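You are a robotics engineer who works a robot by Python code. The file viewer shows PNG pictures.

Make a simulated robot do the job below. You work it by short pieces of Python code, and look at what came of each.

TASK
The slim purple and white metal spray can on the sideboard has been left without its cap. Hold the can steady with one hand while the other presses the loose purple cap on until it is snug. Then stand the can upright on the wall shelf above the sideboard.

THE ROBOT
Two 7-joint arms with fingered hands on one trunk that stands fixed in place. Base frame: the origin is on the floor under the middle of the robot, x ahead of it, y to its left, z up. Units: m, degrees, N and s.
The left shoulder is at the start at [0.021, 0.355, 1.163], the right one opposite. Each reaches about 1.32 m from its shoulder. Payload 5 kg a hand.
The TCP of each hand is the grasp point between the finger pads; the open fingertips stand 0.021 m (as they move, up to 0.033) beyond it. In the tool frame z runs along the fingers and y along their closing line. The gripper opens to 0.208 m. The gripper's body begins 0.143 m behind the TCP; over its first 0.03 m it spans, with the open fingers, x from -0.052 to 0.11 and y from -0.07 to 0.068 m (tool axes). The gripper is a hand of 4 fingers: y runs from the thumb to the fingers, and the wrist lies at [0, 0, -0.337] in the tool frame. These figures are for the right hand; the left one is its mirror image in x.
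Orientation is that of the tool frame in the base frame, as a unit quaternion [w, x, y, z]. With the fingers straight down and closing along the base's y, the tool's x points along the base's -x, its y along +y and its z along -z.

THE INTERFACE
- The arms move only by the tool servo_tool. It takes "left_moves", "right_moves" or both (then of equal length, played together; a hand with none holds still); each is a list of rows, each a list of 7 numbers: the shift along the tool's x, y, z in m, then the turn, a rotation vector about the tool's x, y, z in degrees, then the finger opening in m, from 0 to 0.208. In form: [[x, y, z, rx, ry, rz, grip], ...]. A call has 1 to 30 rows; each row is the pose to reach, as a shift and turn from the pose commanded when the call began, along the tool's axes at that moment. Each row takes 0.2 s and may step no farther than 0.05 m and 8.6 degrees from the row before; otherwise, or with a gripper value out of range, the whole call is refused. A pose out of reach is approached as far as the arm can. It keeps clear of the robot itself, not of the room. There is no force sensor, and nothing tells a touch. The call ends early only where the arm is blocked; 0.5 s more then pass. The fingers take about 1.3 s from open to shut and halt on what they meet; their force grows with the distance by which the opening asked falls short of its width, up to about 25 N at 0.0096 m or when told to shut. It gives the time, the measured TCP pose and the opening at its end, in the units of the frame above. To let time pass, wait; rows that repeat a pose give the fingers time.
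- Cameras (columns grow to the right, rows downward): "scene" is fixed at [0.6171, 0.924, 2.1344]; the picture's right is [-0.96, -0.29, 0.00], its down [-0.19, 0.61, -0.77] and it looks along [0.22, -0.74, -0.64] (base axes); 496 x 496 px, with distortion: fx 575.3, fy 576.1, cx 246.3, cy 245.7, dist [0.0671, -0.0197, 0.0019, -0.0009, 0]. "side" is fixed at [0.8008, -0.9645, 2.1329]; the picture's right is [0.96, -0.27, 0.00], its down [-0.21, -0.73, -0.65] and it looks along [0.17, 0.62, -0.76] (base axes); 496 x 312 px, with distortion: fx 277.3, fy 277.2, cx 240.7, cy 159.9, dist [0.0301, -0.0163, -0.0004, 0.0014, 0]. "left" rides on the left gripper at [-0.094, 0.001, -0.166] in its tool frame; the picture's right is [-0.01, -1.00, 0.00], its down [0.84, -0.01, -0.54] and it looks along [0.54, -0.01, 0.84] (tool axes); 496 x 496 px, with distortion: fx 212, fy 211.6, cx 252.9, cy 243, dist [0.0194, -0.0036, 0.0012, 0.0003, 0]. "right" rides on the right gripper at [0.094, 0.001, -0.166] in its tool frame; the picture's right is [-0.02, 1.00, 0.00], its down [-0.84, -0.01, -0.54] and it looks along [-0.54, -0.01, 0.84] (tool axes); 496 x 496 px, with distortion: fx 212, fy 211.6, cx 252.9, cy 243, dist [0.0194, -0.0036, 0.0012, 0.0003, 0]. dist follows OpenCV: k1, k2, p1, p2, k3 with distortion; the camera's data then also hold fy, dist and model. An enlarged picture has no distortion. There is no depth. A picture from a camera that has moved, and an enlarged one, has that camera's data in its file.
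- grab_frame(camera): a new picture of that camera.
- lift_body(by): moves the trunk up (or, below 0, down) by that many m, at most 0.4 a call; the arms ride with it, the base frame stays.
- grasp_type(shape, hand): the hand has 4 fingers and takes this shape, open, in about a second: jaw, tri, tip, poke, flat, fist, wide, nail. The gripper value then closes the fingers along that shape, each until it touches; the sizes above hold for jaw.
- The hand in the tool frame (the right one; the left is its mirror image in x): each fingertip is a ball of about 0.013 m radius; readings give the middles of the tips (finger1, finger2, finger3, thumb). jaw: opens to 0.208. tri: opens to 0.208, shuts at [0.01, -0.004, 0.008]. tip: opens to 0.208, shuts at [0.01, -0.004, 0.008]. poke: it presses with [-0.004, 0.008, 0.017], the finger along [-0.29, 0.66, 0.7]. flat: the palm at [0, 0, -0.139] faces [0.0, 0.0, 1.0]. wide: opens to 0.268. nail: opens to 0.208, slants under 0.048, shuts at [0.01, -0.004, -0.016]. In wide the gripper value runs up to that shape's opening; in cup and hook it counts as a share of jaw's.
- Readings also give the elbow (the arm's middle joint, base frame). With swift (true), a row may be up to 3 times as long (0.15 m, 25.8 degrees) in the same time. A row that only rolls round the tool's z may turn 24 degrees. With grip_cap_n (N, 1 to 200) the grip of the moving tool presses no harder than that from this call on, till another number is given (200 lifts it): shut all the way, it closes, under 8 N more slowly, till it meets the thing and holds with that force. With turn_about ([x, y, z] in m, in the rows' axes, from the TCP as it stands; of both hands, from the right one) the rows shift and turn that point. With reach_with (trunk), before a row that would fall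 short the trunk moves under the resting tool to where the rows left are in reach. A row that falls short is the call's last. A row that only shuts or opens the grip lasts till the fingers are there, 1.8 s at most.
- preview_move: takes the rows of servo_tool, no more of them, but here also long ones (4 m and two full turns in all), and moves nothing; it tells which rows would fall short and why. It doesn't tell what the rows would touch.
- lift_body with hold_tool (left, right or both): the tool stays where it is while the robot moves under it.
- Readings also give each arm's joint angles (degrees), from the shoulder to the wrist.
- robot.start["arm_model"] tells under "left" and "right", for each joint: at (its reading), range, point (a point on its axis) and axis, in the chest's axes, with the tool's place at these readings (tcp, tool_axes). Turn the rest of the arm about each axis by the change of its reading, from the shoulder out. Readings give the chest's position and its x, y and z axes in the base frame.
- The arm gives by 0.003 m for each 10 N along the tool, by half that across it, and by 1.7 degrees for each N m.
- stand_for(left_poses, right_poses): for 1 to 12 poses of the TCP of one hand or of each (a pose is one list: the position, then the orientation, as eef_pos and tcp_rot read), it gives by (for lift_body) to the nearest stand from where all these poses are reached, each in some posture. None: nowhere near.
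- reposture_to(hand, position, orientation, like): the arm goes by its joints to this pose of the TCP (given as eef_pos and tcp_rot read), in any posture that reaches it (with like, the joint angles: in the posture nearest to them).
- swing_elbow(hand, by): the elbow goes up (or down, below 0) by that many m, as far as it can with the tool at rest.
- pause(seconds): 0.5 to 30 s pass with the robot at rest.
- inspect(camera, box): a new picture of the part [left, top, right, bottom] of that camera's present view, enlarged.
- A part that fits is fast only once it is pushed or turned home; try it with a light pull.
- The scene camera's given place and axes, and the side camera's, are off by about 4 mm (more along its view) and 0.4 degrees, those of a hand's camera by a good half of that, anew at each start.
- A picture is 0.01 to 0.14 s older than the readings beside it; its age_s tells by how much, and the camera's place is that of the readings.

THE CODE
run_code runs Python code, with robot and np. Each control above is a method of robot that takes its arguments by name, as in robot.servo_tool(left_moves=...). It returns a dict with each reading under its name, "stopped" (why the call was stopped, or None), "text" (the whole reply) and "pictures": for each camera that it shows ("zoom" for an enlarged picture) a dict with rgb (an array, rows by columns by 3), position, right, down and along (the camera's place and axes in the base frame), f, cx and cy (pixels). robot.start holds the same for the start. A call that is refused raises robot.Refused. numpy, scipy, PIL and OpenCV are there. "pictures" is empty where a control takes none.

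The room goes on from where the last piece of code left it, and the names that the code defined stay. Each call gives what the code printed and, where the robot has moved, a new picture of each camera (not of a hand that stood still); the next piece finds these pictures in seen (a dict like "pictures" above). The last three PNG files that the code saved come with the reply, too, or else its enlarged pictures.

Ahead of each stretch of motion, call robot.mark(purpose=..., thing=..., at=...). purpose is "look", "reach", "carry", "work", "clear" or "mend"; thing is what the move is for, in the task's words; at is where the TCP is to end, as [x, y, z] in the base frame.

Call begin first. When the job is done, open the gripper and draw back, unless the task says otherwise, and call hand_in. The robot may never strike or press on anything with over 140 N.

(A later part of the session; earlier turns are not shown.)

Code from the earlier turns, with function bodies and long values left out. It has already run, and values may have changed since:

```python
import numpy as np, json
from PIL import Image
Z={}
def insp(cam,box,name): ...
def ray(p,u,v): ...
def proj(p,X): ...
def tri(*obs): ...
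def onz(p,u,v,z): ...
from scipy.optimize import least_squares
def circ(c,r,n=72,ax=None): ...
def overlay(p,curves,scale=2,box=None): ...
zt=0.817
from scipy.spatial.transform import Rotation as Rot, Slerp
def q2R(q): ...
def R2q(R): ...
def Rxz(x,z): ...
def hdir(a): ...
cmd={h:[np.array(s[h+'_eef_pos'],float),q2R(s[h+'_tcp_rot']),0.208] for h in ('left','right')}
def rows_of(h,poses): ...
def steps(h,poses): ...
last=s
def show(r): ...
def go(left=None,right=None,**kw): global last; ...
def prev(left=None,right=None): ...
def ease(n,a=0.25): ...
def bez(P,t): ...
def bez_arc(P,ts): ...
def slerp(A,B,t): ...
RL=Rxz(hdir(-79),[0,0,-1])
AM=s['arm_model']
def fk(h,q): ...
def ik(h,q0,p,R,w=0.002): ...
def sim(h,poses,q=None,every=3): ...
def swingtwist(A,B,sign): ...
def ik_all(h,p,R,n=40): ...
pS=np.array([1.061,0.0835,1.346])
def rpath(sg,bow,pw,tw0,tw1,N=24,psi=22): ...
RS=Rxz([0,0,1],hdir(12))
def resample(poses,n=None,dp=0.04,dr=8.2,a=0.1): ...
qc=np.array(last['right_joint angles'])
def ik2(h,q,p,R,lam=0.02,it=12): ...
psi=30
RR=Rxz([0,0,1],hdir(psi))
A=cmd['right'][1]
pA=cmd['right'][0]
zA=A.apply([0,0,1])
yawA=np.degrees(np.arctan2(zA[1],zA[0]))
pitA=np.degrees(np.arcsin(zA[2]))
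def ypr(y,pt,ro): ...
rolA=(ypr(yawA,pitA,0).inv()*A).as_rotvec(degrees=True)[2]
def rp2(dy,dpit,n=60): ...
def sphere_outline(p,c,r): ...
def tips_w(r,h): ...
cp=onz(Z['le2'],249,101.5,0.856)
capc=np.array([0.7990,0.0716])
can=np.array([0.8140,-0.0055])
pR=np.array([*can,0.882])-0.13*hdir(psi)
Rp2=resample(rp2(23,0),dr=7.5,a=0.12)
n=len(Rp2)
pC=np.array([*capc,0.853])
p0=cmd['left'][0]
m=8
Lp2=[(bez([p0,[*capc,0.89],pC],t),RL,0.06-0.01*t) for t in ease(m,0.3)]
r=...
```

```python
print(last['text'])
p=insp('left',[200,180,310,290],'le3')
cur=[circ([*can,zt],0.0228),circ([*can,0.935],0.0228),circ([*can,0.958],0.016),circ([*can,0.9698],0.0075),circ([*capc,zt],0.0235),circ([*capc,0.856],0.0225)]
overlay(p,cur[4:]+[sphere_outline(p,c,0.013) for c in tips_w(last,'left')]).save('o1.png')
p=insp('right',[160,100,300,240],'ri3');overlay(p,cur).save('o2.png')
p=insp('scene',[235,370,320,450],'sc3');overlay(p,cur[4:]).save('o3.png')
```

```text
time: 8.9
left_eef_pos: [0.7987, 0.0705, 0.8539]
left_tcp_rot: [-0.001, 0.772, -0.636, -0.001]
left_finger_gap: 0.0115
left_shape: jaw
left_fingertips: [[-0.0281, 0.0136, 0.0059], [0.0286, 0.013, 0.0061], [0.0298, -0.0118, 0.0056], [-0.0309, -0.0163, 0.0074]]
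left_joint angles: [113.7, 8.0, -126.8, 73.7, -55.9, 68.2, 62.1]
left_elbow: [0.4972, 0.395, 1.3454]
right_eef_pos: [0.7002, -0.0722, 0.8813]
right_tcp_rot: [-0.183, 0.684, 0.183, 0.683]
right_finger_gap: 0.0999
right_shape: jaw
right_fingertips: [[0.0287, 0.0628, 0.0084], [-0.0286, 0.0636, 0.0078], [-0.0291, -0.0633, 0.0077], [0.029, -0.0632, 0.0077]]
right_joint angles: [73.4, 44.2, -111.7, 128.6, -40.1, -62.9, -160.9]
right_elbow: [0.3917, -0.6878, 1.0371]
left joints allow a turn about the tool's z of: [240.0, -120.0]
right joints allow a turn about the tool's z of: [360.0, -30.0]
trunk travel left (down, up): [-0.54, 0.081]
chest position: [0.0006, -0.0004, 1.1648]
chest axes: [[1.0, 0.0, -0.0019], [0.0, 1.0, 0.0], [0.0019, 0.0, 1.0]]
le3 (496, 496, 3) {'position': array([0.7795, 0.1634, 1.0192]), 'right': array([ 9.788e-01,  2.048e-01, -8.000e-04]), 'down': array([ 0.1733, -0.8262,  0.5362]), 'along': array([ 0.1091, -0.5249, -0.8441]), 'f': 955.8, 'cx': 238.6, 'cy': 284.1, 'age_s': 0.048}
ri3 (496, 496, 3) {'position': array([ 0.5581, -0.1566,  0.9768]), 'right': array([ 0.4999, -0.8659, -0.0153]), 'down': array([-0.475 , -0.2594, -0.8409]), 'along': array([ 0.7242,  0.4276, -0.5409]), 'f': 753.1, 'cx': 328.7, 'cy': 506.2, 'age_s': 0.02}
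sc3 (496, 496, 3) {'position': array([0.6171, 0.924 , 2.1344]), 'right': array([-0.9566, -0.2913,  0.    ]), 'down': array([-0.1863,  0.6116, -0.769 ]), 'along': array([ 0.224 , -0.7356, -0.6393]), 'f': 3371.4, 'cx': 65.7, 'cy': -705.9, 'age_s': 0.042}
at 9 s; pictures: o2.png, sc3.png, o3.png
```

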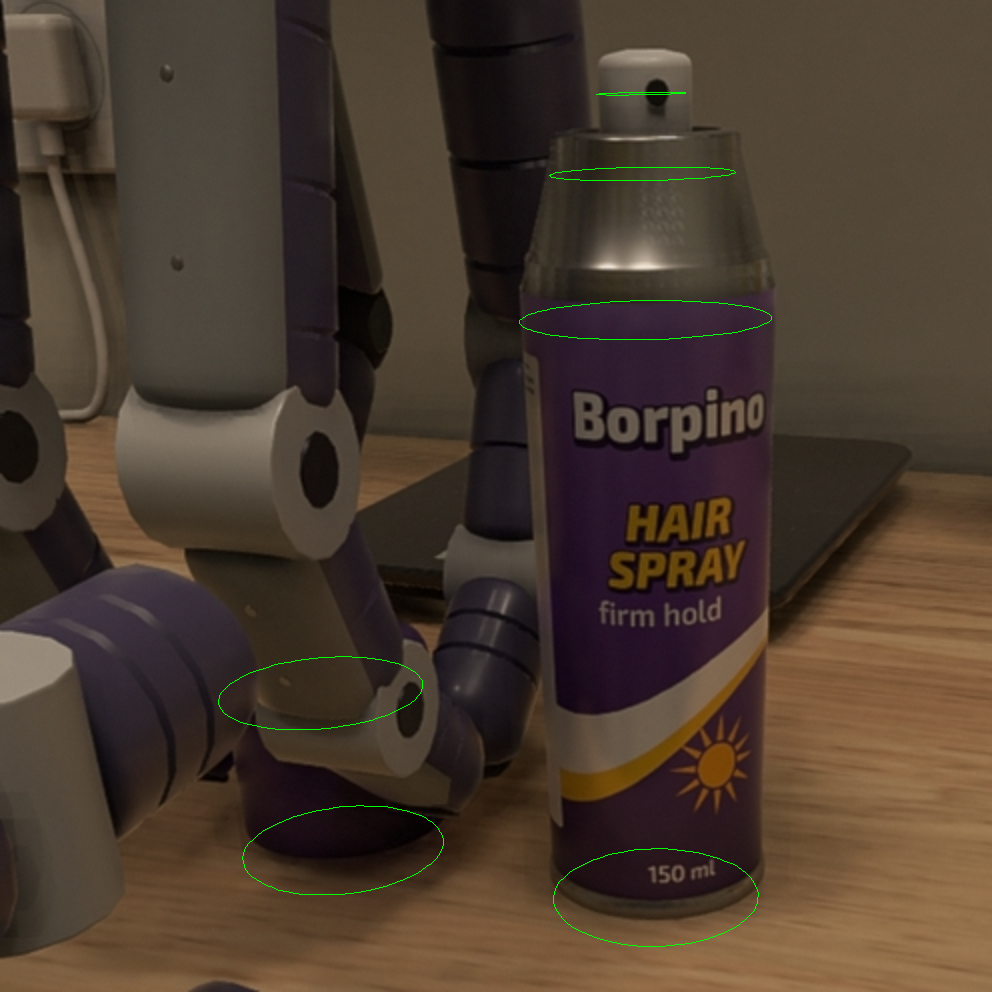

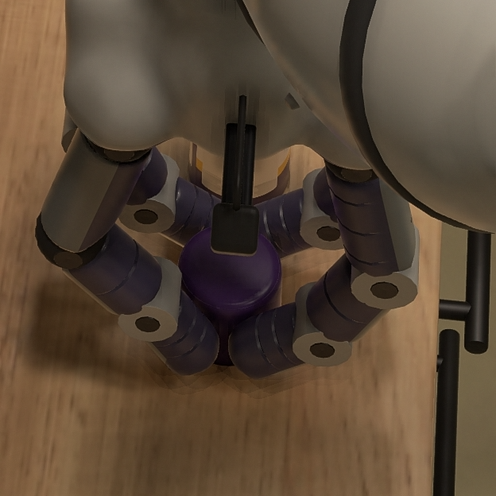

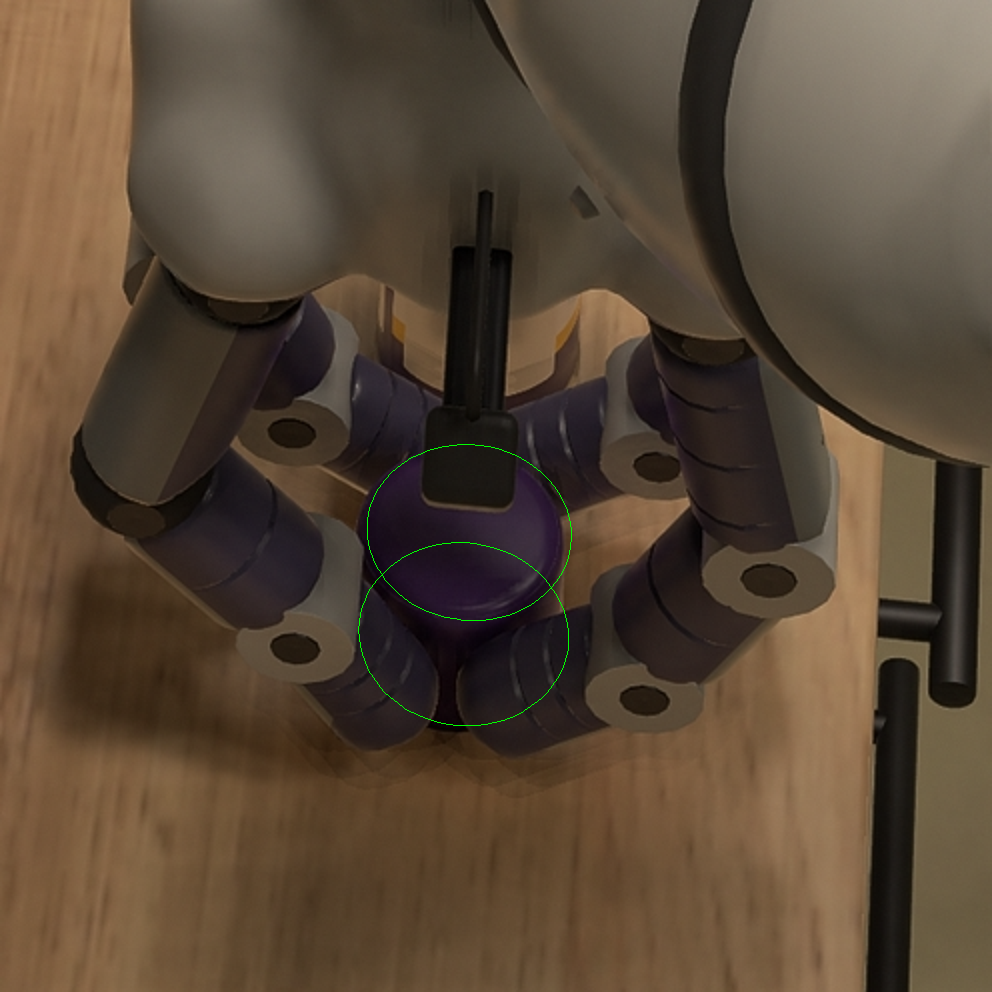

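```python
overlay(Z['le3'],cur[4:]+[sphere_outline(Z['le3'],c,0.013) for c in tips_w(last,'left')]).save('o1.png')
p=insp('right',[140,150,370,290],'ri3b');overlay(p,[sphere_outline(p,c,0.013) for c in tips_w(last,'right')]).save('o2.png')
p=insp('side',[160,150,225,215],'si3');overlay(p,cur).save('o3.png')
```

```text
ri3b (496, 496, 3) {'position': array([ 0.5581, -0.1566,  0.9768]), 'right': array([ 0.4999, -0.8659, -0.0153]), 'down': array([-0.475 , -0.2594, -0.8409]), 'along': array([ 0.7242,  0.4276, -0.5409]), 'f': 459.6, 'cx': 243.6, 'cy': 297.7, 'age_s': 0.02}
si3 (312, 496, 3) {'position': array([ 0.8008, -0.9645,  2.1329]), 'right': array([ 0.963 , -0.2696,  0.    ]), 'down': array([-0.2052, -0.733 , -0.6485]), 'along': array([ 0.1748,  0.6245, -0.7612]), 'f': 1330.0, 'cx': 478.9, 'cy': 47.4, 'age_s': 0.049}
at 9 s; pictures: o2.png, si3.png, o3.png
```

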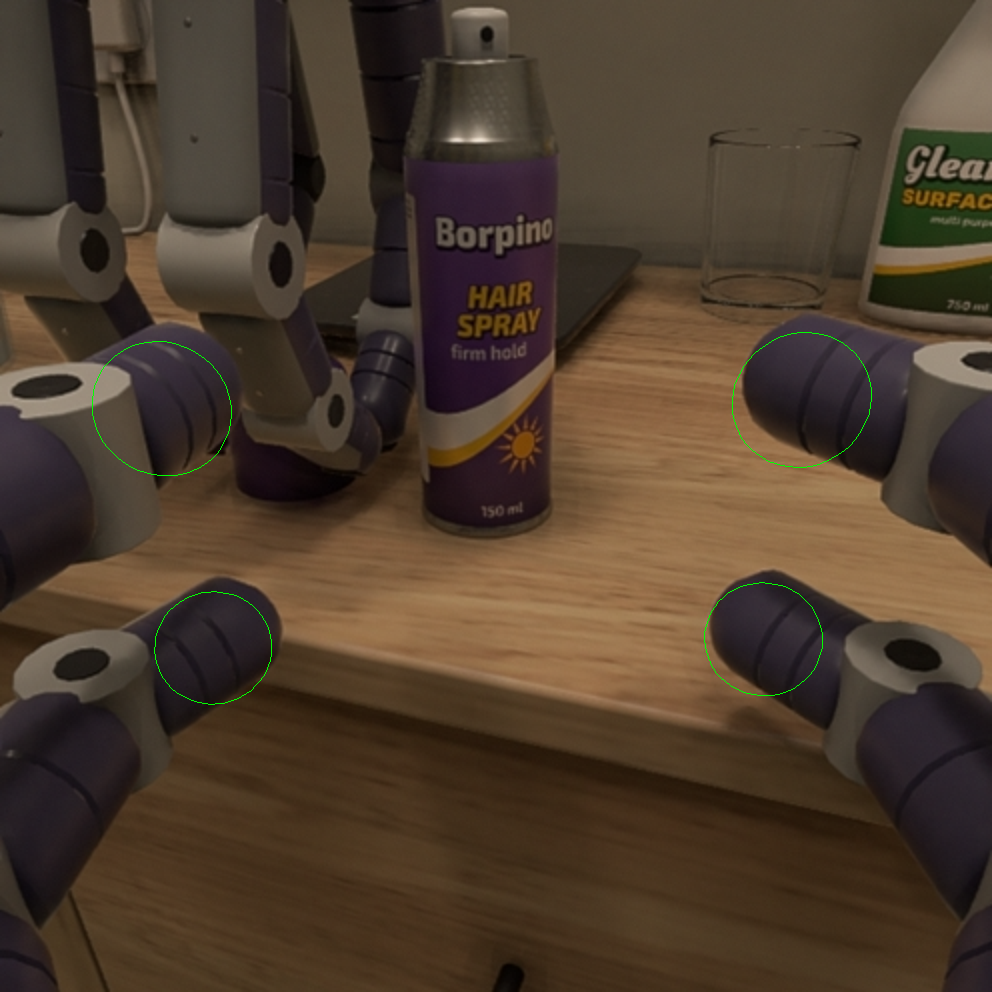

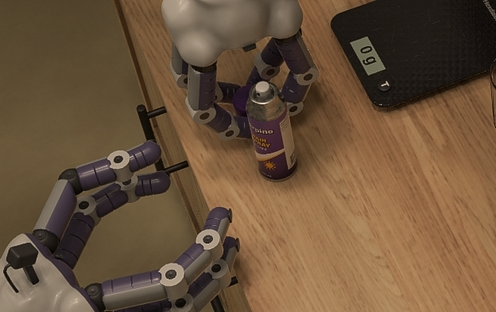

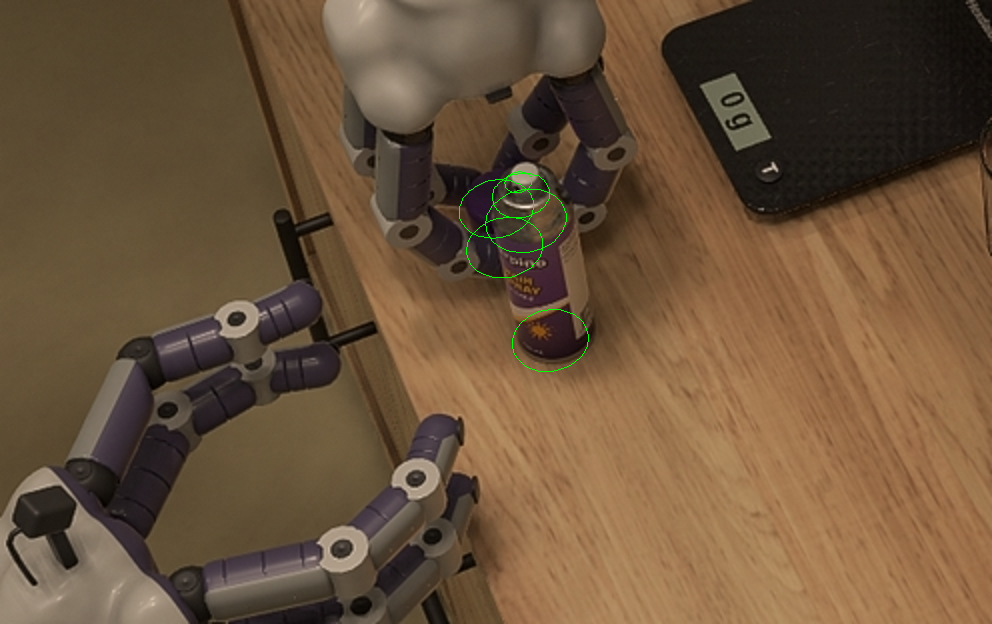

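View /workdir/runs/start0/o1.png

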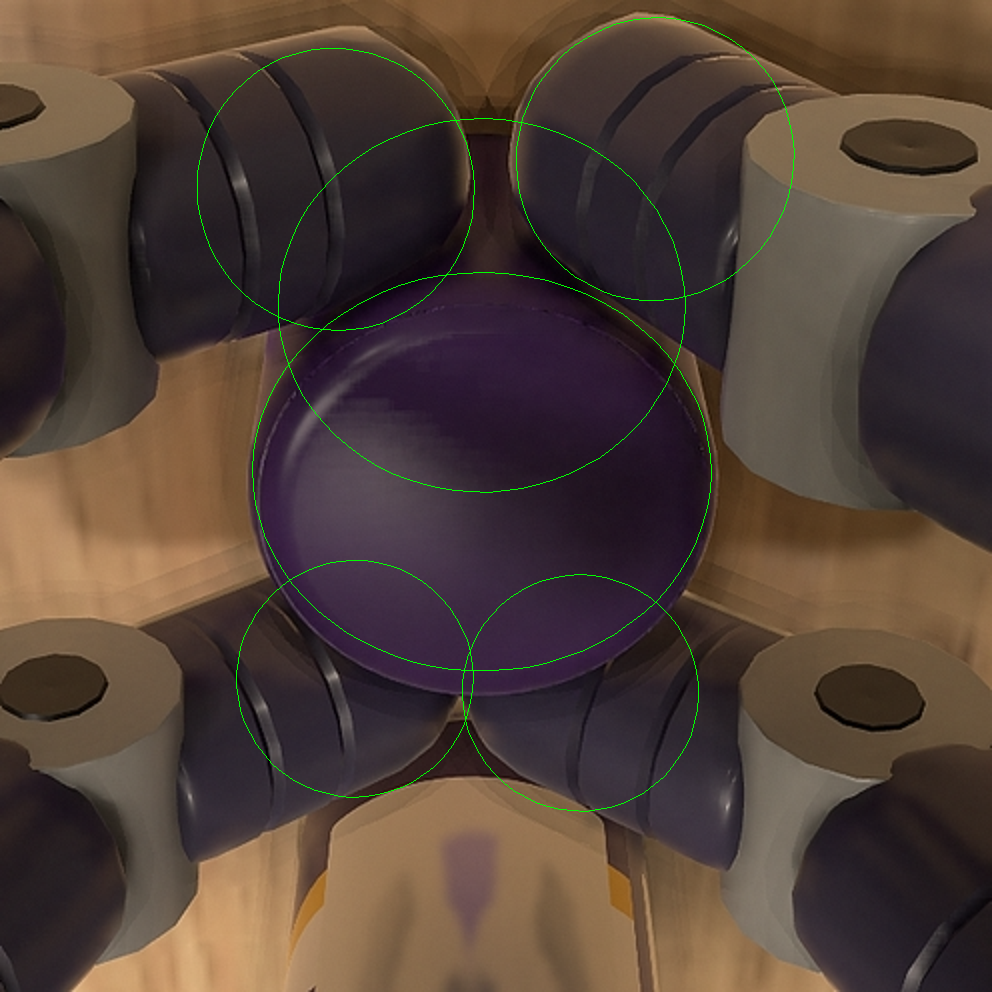

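```python
cam_of=lambda n:{'sc':'scene','si':'side','le':'left','ri':'right'}[n[:2]]
CAMS=['scene','side','left','right']
def corr(p,d):
    R=np.array([p['right'],p['down'],p['along']]).T
    R2=R@Rot.from_rotvec(np.radians(d[3:])).as_matrix()
    q=dict(p);q['position']=p['position']+R@d[:3]/1000;q['right'],q['down'],q['along']=R2.T;return q
OBS=[('noz','sc_can',251,67),('noz','si_can',236.5,102),('noz','le_can',404,58),('noz','ri_can',183,317),('noz','le2',243,463),('noz','ri2',99,163),('noz','ri3',322.5,25),
('cap','sc_can',229,369),('cap','le_can',128,187),('cap','ri_can',300,198),('cap','le2',249,101.5),('cap','ri2',206,308),
('T','ri_can',238.5,452.5),('T','si_can',381,101),('T','si3',384.5,84.5)]
FT=[]
r1tips=np.array([[-0.029,0.0425,0.008],[0.029,0.0425,0.008],[0.029,-0.0425,0.008],[-0.029,-0.0425,0.008]])
for c,off in zip(np.array([0.8009,0.0738,0.9201])+(Rot.from_rotvec([0.16,0.02,0.03],degrees=True)*RL).apply(r1tips),[(-3.5,1)]*4): FT.append(('le2',c,proj(Z['le2'],c)[0]+off))
for c in tips_w(last,'right'):
    uv=proj(Z['ri3b'],c)[0];FT.append(('ri3b',c,uv+((4.5,-8.5) if uv[1]<260 else (4,-6.5))))
def bundle():
    names=sorted({o[0] for o in OBS});X0=[tri(*[(Z[o[1]],o[2],o[3]) for o in OBS if o[0]==n])[0] for n in names]
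    def res(x):
        D=dict(zip(CAMS,x[:24].reshape(4,6)));X=dict(zip(names,x[24:].reshape(-1,3)));r=[]
        for c in CAMS: r+=list(D[c]/(np.array([4,4,7,.4,.4,.4]) if c in CAMS[:2] else np.array([2.4,2.4,2.4,.25,.25,.25])))
        for n,v,a,b in OBS:
            p=corr(Z[v],D[cam_of(v)]);L=np.linalg.norm(X[n]-p['position']);sg=np.hypot(1.0,p['f']*np.hypot(0.0005/L,np.radians(0.08)))
            r+=list((proj(p,X[n])[0]-[a,b])/sg)
        for v,c,uv in FT: r+=list((proj(corr(Z[v],D[cam_of(v)]),c)[0]-uv)/2.5)
        return np.array(r)
    o=least_squares(res,np.r_[np.zeros(24),np.ravel(X0)],x_scale=np.r_[np.ones(24),np.full(3*len(names),1e-3)])
    D=dict(zip(CAMS,o.x[:24].reshape(4,6)));X=dict(zip(names,o.x[24:].reshape(-1,3)))
    sd=np.sqrt(np.diag(np.linalg.inv(o.jac.T@o.jac)))[24:].reshape(-1,3)
    for c in CAMS: print(c,D[c].round(2))
    for n,s_ in zip(names,sd): print(n,X[n].round(4),(s_*1000).round(1))
    print(o.fun[24:].round(1))
    return D,X
D,X=bundle()
def C(n): return corr(Z[n],D[cam_of(n)])
nz=X['noz']
for zt_ in (0.819,):
    cur=[circ([*nz[:2],zt_],0.0235),circ([*nz[:2],nz[2]-0.036],0.0228),circ([*nz[:2],nz[2]-0.012],0.016),circ(nz,0.0075)]
    overlay(C('ri3'),cur).save('o1.png');overlay(C('le2'),cur).save('o2.png');overlay(C('ri2'),cur).save('o3.png')
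```

```text
scene [ 0.28 -0.44 -0.19  0.1   0.07 -0.04]
side [-0.64  0.27 -0.34 -0.07 -0.17 -0.  ]
left [ 0.79 -0.64 -0.84 -0.2   0.04  0.11]
right [-2.33  3.76  1.09  0.25  0.1  -0.21]
T [0.9614 0.0656 0.8418] [3.1 2.8 5.8]
cap [0.7985 0.0723 0.8594] [0.6 0.6 1. ]
noz [ 0.8128 -0.0039  0.9728] [0.5 0.7 0.6]
[-0.  -0.3 -0.1  0.   0.5 -0.1  0.6 -0.2 -0.5  0.6 -0.8 -0.7 -0.4  1.3
  0.1  0.2 -0.4  0.3  0.1 -0.2 -0.2  0.3 -0.  -0.9  0.   0.   0.  -0.2
 -0.   0.2  0.3 -0.1  0.6 -0.4  0.2 -0.6 -0.1 -0.3  0.7  0.5  0.4  0.4
 -0.2  0.   0.  -0.1]
at 9 s; pictures: o1.png, o2.png, o3.png
```

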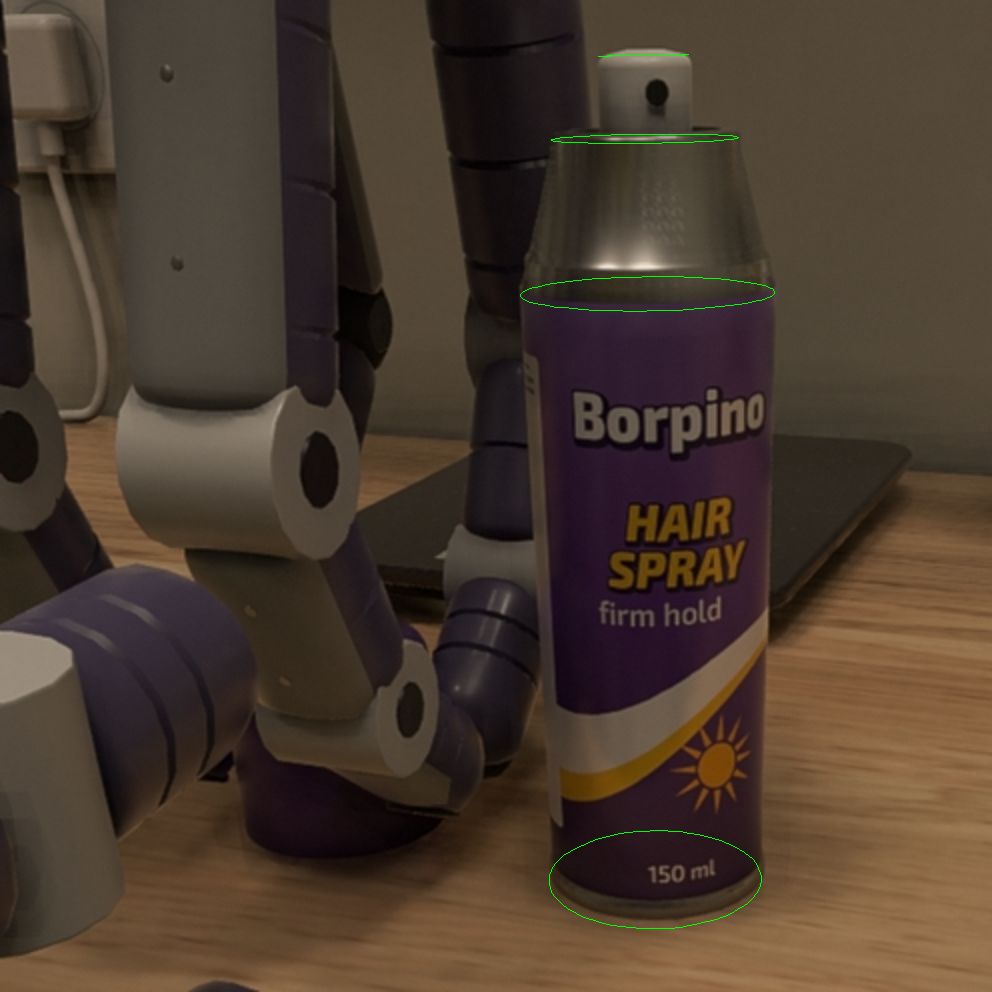

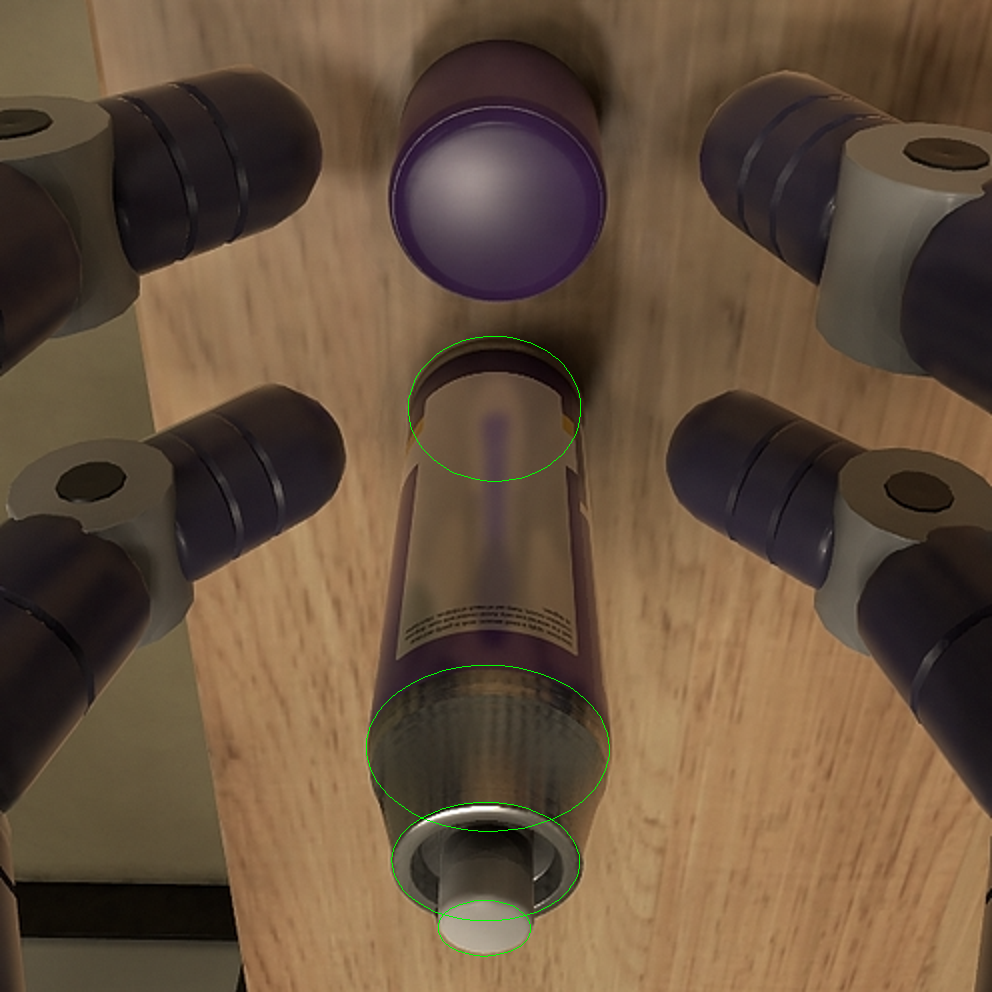

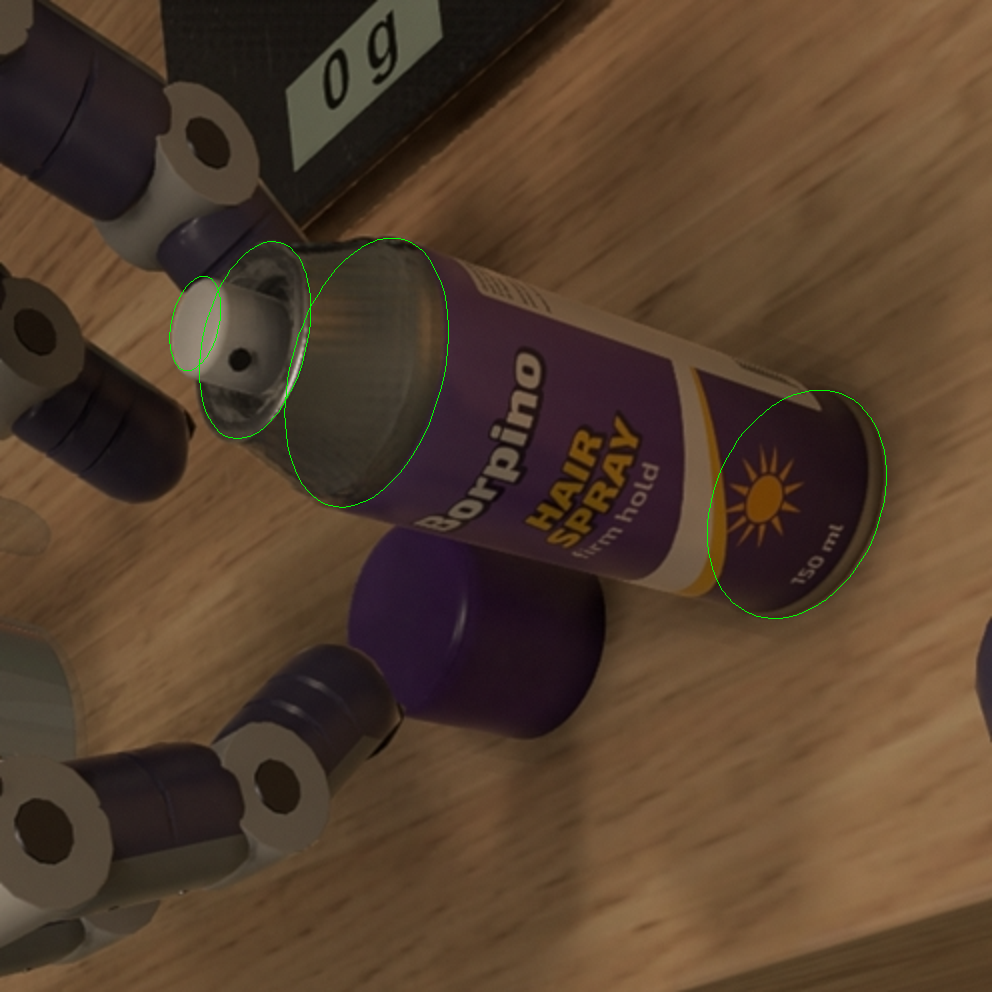

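```python
can=X['noz'][:2].copy();zt=0.8205
p0=cmd['left'][0];pH=np.array([*can,1.018])
n=23;m=13
Lp3=[(p,RL,0.0) for p in bez_arc([p0,p0+[0,0,0.16],p0+[0,0,0.20],pH+[0,0,0.012],pH],ease(m,0.25))]
Lp3+=[Lp3[-1]]*(n-m)
print([(round(float(np.linalg.norm(p[:2]-can)),3),round(float(p[2]),3)) for p,_,_ in Lp3[:m]])
pG=np.array([*can,0.878])-0.006*hdir(psi)
q0=cmd['right'][0]
Rp3=[tuple(cmd['right'])]*5+[(q0+(pG-q0)*t,RR,0.10-0.03*t) for t in ease(11,0.3)]+[(pG,RR,g) for g in (0.06,0.052,0.046,0.041,0.036,0.03,0.025)]
r=prev(Lp3,Rp3)
if r['text'].startswith('every row'):
    robot.mark(purpose='carry',thing='the purple cap, over the spray can that the right hand takes hold of',at=[float(x) for x in pH])
    r=go(Lp3,Rp3)
```

```text
[(0.077, 0.857), (0.077, 0.868), (0.077, 0.886), (0.076, 0.91), (0.076, 0.934), (0.074, 0.958), (0.071, 0.981), (0.065, 1.005), (0.051, 1.024), (0.029, 1.031), (0.011, 1.027), (0.002, 1.021), (0.0, 1.018)]
L steps (np.float64(0.023948505520281688), np.float64(0.0))
R steps (np.float64(0.01607787085997083), np.float64(7.500001718784118e-09))
every row is in reach
left fingertips at the last pose, as now bent (base frame): [[0.795, 0.022, 1.012], [0.806, -0.035, 1.012], [0.83, -0.03, 1.012], [0.823, 0.029, 1.011]]
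right fingertips at the last pose, as now bent (base frame): [[0.846, -0.058, 0.906], [0.846, -0.058, 0.848], [0.783, 0.051, 0.848], [0.783, 0.051, 0.906]]
left [ 0.8128 -0.0046  1.0188] err [ 0.  -0.7  0.8] rot err [-0.07 -0.09  0.12] gap 0.0065
   tips [[-0.0288, 0.0133, 0.0061], [0.029, 0.0115, 0.0072], [0.0286, -0.0106, 0.0062], [-0.0312, -0.014, 0.0068]] 
   q [118.9, -0.1, -120.7, 58.3, -49.3, 82.5, 58.6] elbow [0.476, 0.322, 1.393]
right [ 0.8081 -0.0071  0.8774] err [ 0.5 -0.2 -0.6] rot err [-0.04  0.16 -0.  ] gap 0.0476
   tips [[0.0289, 0.0317, 0.0077], [-0.0287, 0.0336, 0.0075], [-0.0296, -0.034, 0.0071], [0.029, -0.0349, 0.0074]] 
   q [75.5, 34.2, -108.2, 113.7, -34.8, -57.1, -158.0] elbow [0.4417, -0.6111, 1.0426]
t 14.6 stopped None chest [0.0019, 0.0001, 1.1639]
at 15 s; pictures: scene, right, left, side
```

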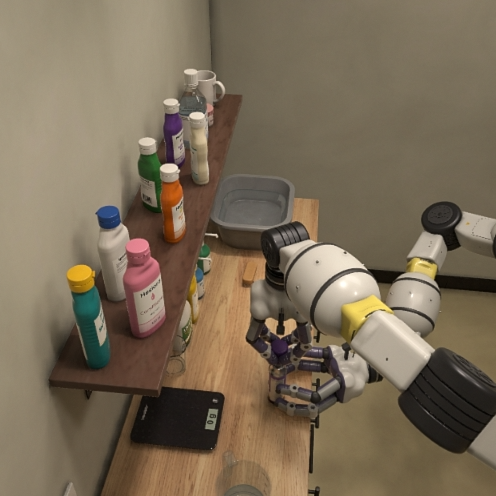

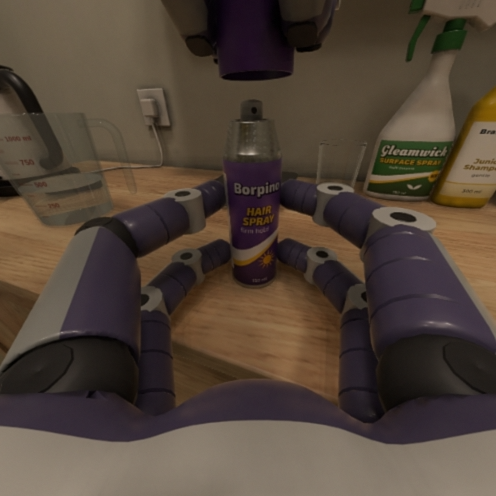

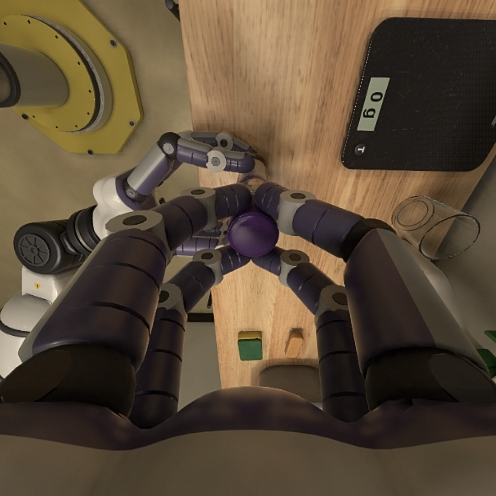

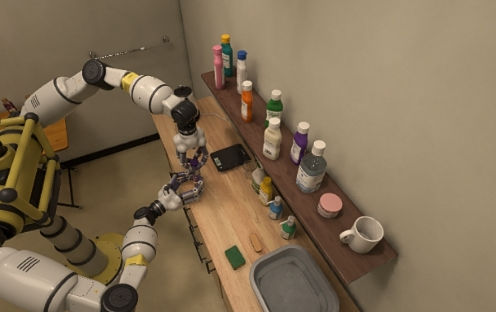

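```python
insp('right',[185,10,325,170],'ri4')
insp('right',[150,90,360,300],'ri4b')
insp('left',[200,150,310,270],'le4')
insp('side',[160,140,225,205],'si4')
insp('scene',[240,325,325,415],'sc4')
Image.fromarray(Z['ri4']['rgb']).resize((992,992),Image.BICUBIC).save('o1.png')
Image.fromarray(Z['le4']['rgb']).resize((992,992),Image.BICUBIC).save('o2.png')
a=Image.new('RGB',(1488,936));a.paste(Image.fromarray(Z['si4']['rgb']).resize((1488,936),Image.BICUBIC),(0,0));a.save('o3.png')
```

```text
ri4 (496, 496, 3) {'position': array([ 0.665 , -0.0909,  0.9721]), 'right': array([ 0.5014, -0.865 , -0.0167]), 'down': array([-0.4759, -0.2597, -0.8404]), 'along': array([ 0.7226,  0.4293, -0.5419]), 'f': 668.5, 'cx': 241.4, 'cy': 725.9, 'age_s': 0.027}
ri4b (496, 496, 3) {'position': array([ 0.665 , -0.0909,  0.9721]), 'right': array([ 0.5014, -0.865 , -0.0167]), 'down': array([-0.4759, -0.2597, -0.8404]), 'along': array([ 0.7226,  0.4293, -0.5419]), 'f': 502.4, 'cx': 243.0, 'cy': 360.8, 'age_s': 0.027}
le4 (496, 496, 3) {'position': array([0.7936, 0.0863, 1.1836]), 'right': array([ 0.9788,  0.2051, -0.0011]), 'down': array([ 0.1731, -0.8235,  0.5403]), 'along': array([ 0.11  , -0.5289, -0.8415]), 'f': 875.9, 'cx': 239.3, 'cy': 384.1, 'age_s': 0.022}
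si4 (312, 496, 3) {'position': array([ 0.8008, -0.9645,  2.1329]), 'right': array([ 0.963 , -0.2696,  0.    ]), 'down': array([-0.2052, -0.733 , -0.6485]), 'along': array([ 0.1748,  0.6245, -0.7612]), 'f': 1330.0, 'cx': 478.9, 'cy': 95.4, 'age_s': 0.023}
sc4 (496, 496, 3) {'position': array([0.6171, 0.924 , 2.1344]), 'right': array([-0.9566, -0.2913,  0.    ]), 'down': array([-0.1863,  0.6116, -0.769 ]), 'along': array([ 0.224 , -0.7356, -0.6393]), 'f': 3208.5, 'cx': 46.6, 'cy': -440.1, 'age_s': 0.049}
at 15 s; pictures: o1.png, o2.png, o3.png
```

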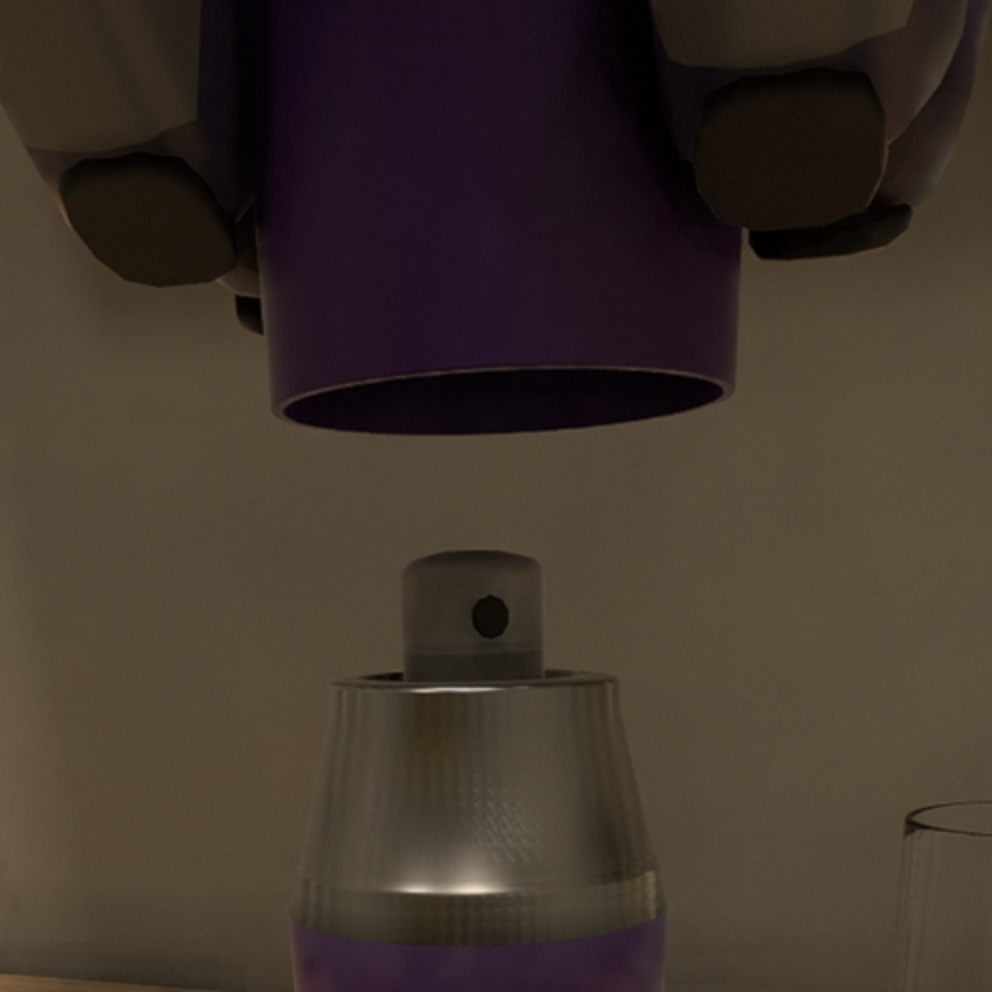

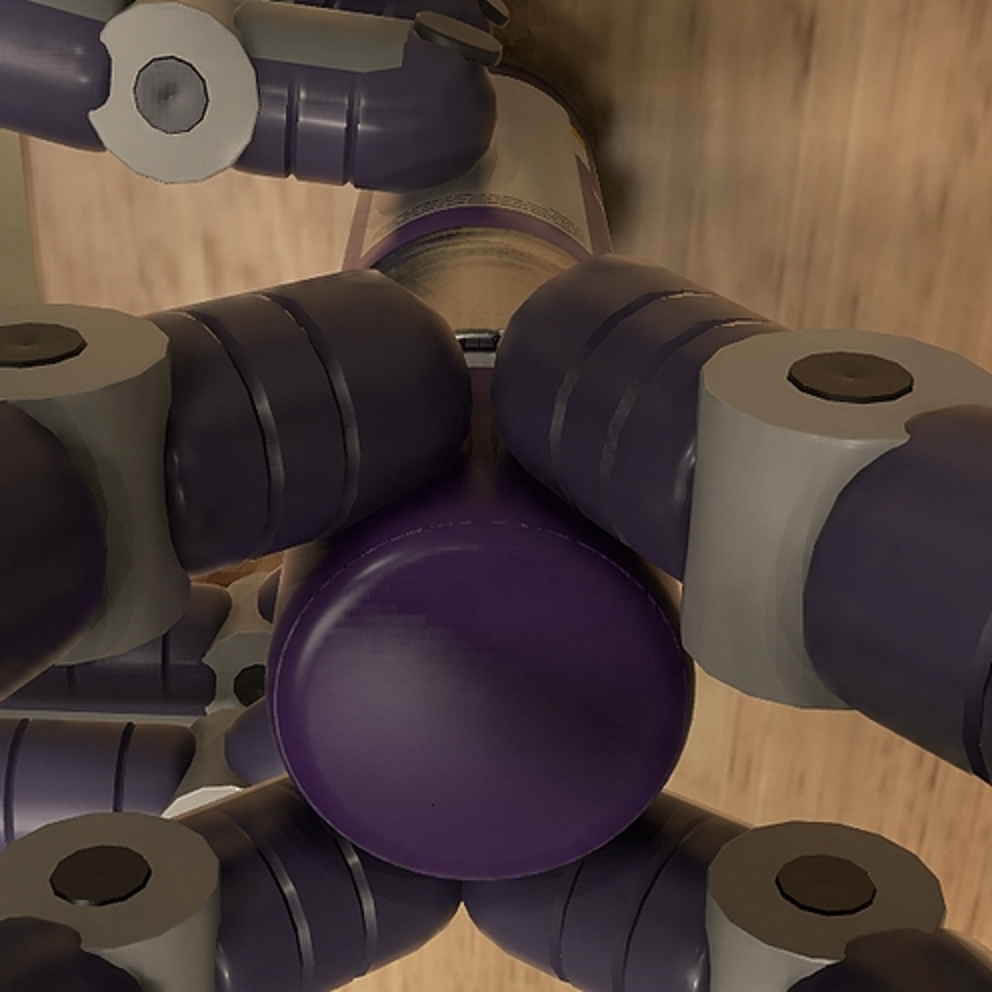

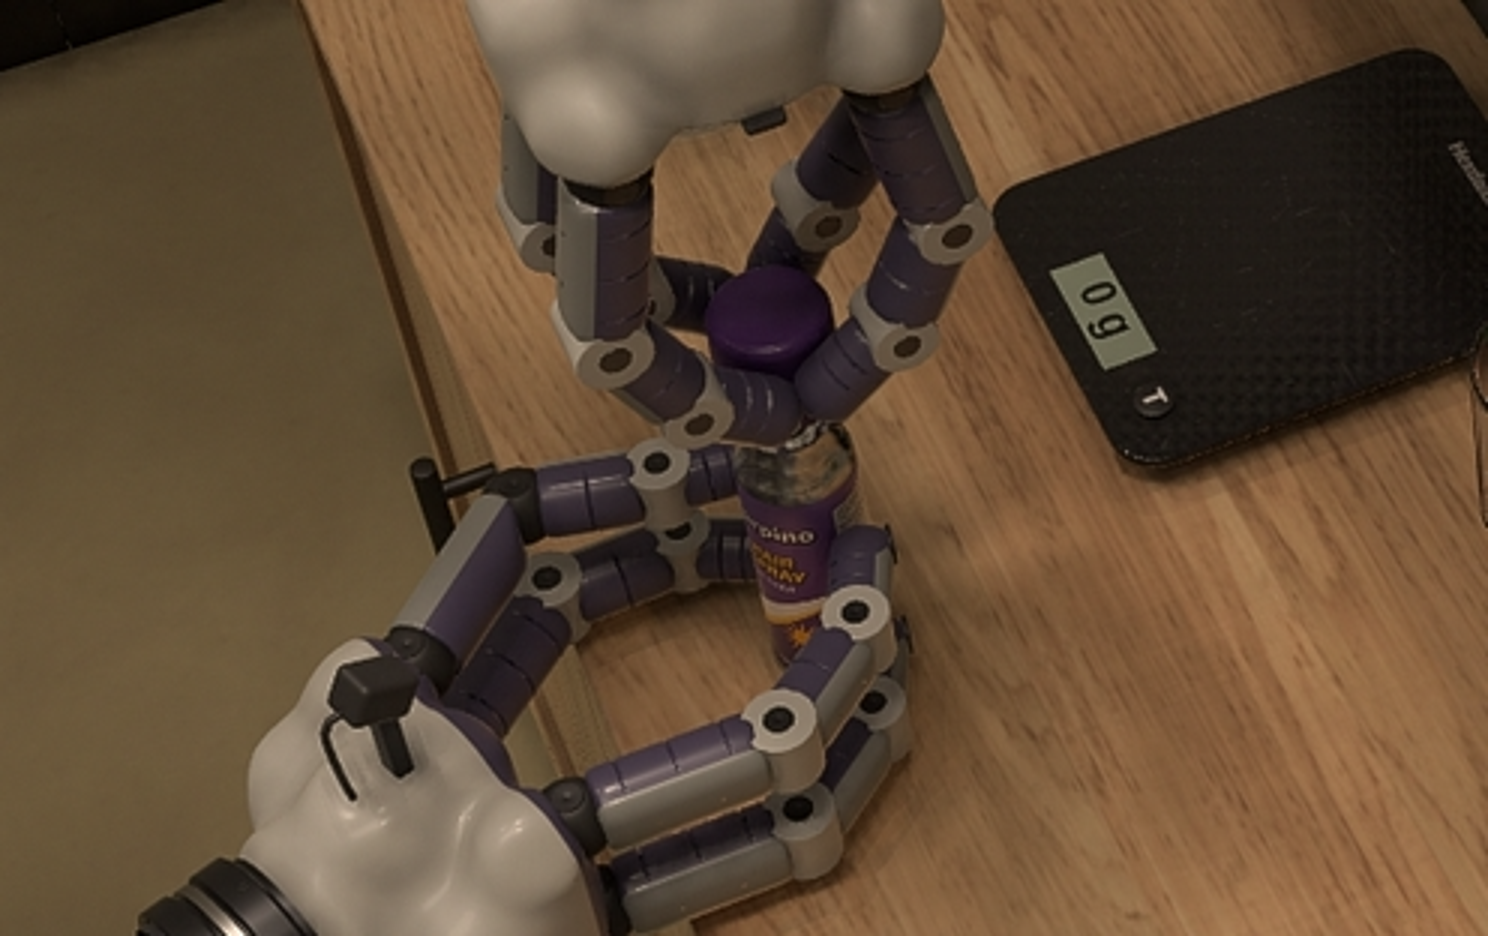

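```python
def circ3(c,ax,r,n=360):
    ax=np.array(ax,float);ax/=np.linalg.norm(ax);u=np.cross(ax,[0,1,0.01]);u/=np.linalg.norm(u);v=np.cross(ax,u);t=np.linspace(0,2*np.pi,n)
    return np.array(c)+r*(np.outer(np.cos(t),u)+np.outer(np.sin(t),v))
def d_curve(p,cv,uv):
    P=proj(p,cv);A,B=P[:-1],P[1:];d=B-A;t=np.clip(((uv-A)*d).sum(1)/(d*d).sum(1),0,1);Q=A+d*t[:,None];i=np.argmin(np.linalg.norm(Q-uv,axis=1))
    return np.linalg.norm(Q[i]-uv)*np.sign(np.dot(uv-Q[i],Q[i]-P.mean(0)))
def d_sil(p,c,ax,r,uv):
    o,d=ray(p,*uv);n=np.cross(d,ax);n/=np.linalg.norm(n);L=np.linalg.norm(c-o)
    return (abs(n@(c-o))-r)*p['f']/L
h2=lambda L:[np.array(x)/2-0.25 for x in L]
def axv(a,b): v=np.array([np.radians(a),np.radians(b),1]);return v/np.linalg.norm(v)
pr,pl=C('ri4'),C('le4')
rim=h2([(272,410),(735,388),(430,435),(500,433),(600,425),(330,429),(680,411),(500,367),(400,376),(600,366),(680,371),(320,390)])
sil=h2([(257,230),(268,370),(742,240),(737,370)])
top=h2([(266,690),(694,690),(480,880),(330,825),(630,828)])
sil_l=h2([(280,585),(682,610)])
def rc(x):
    c=x[:3]/1000;ax=axv(*x[3:5]);R=x[5]/1000;H=x[6]/1000
    r=[d_curve(pr,circ3(c,ax,R),u) for u in rim]+[d_sil(pr,c+ax*0.008,ax,R,u) for u in sil]+[d_curve(pl,circ3(c+ax*H,ax,R-0.0003),u) for u in top]
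    return np.r_[r,(x[5]-23.4)/0.4,(x[6]-37.5)/1]
o=least_squares(rc,[812.8,-5,987,0,0,23.4,37.5]);print(o.x.round(2),o.fun.round(1),np.sqrt(np.diag(np.linalg.inv(o.jac.T@o.jac))).round(2));xc=o.x
cc=xc[:3]/1000;ca=axv(*xc[3:5])
capcur=[circ3(cc,ca,xc[5]/1000),circ3(cc+ca*xc[6]/1000,ca,xc[5]/1000-0.0003)]
def cancur(c,ax=[0,0,1]):
    ax=np.array(ax,float);return [circ3(c,ax,0.0075),circ3(c-ax*0.012,ax,0.016),circ3(c-ax*0.035,ax,0.0226),circ3(c-ax*0.1525,ax,0.0232)]
overlay(pr,capcur+cancur(nz)).save('o1.png');overlay(pl,capcur+cancur(nz)).save('o2.png');overlay(C('ri4b'),cancur(nz)).save('o3.png')
```

```text
[ 8.1327e+02 -4.7300e+00  9.8504e+02  1.3000e-01  1.4400e+00  2.3230e+01
  4.1130e+01] [ 1.5  0.3  0.6  0.2 -0.1  0.2 -1.1  0.2 -0.3 -0.   0.  -0.7  0.5  1.2
 -0.2  0.5 -2.9 -2.9  1.7 -0.2  1.5 -0.4  3.6] [0.15 0.12 0.06 0.17 0.2  0.09 0.34]
at 15 s; pictures: o1.png, o2.png, o3.png
```

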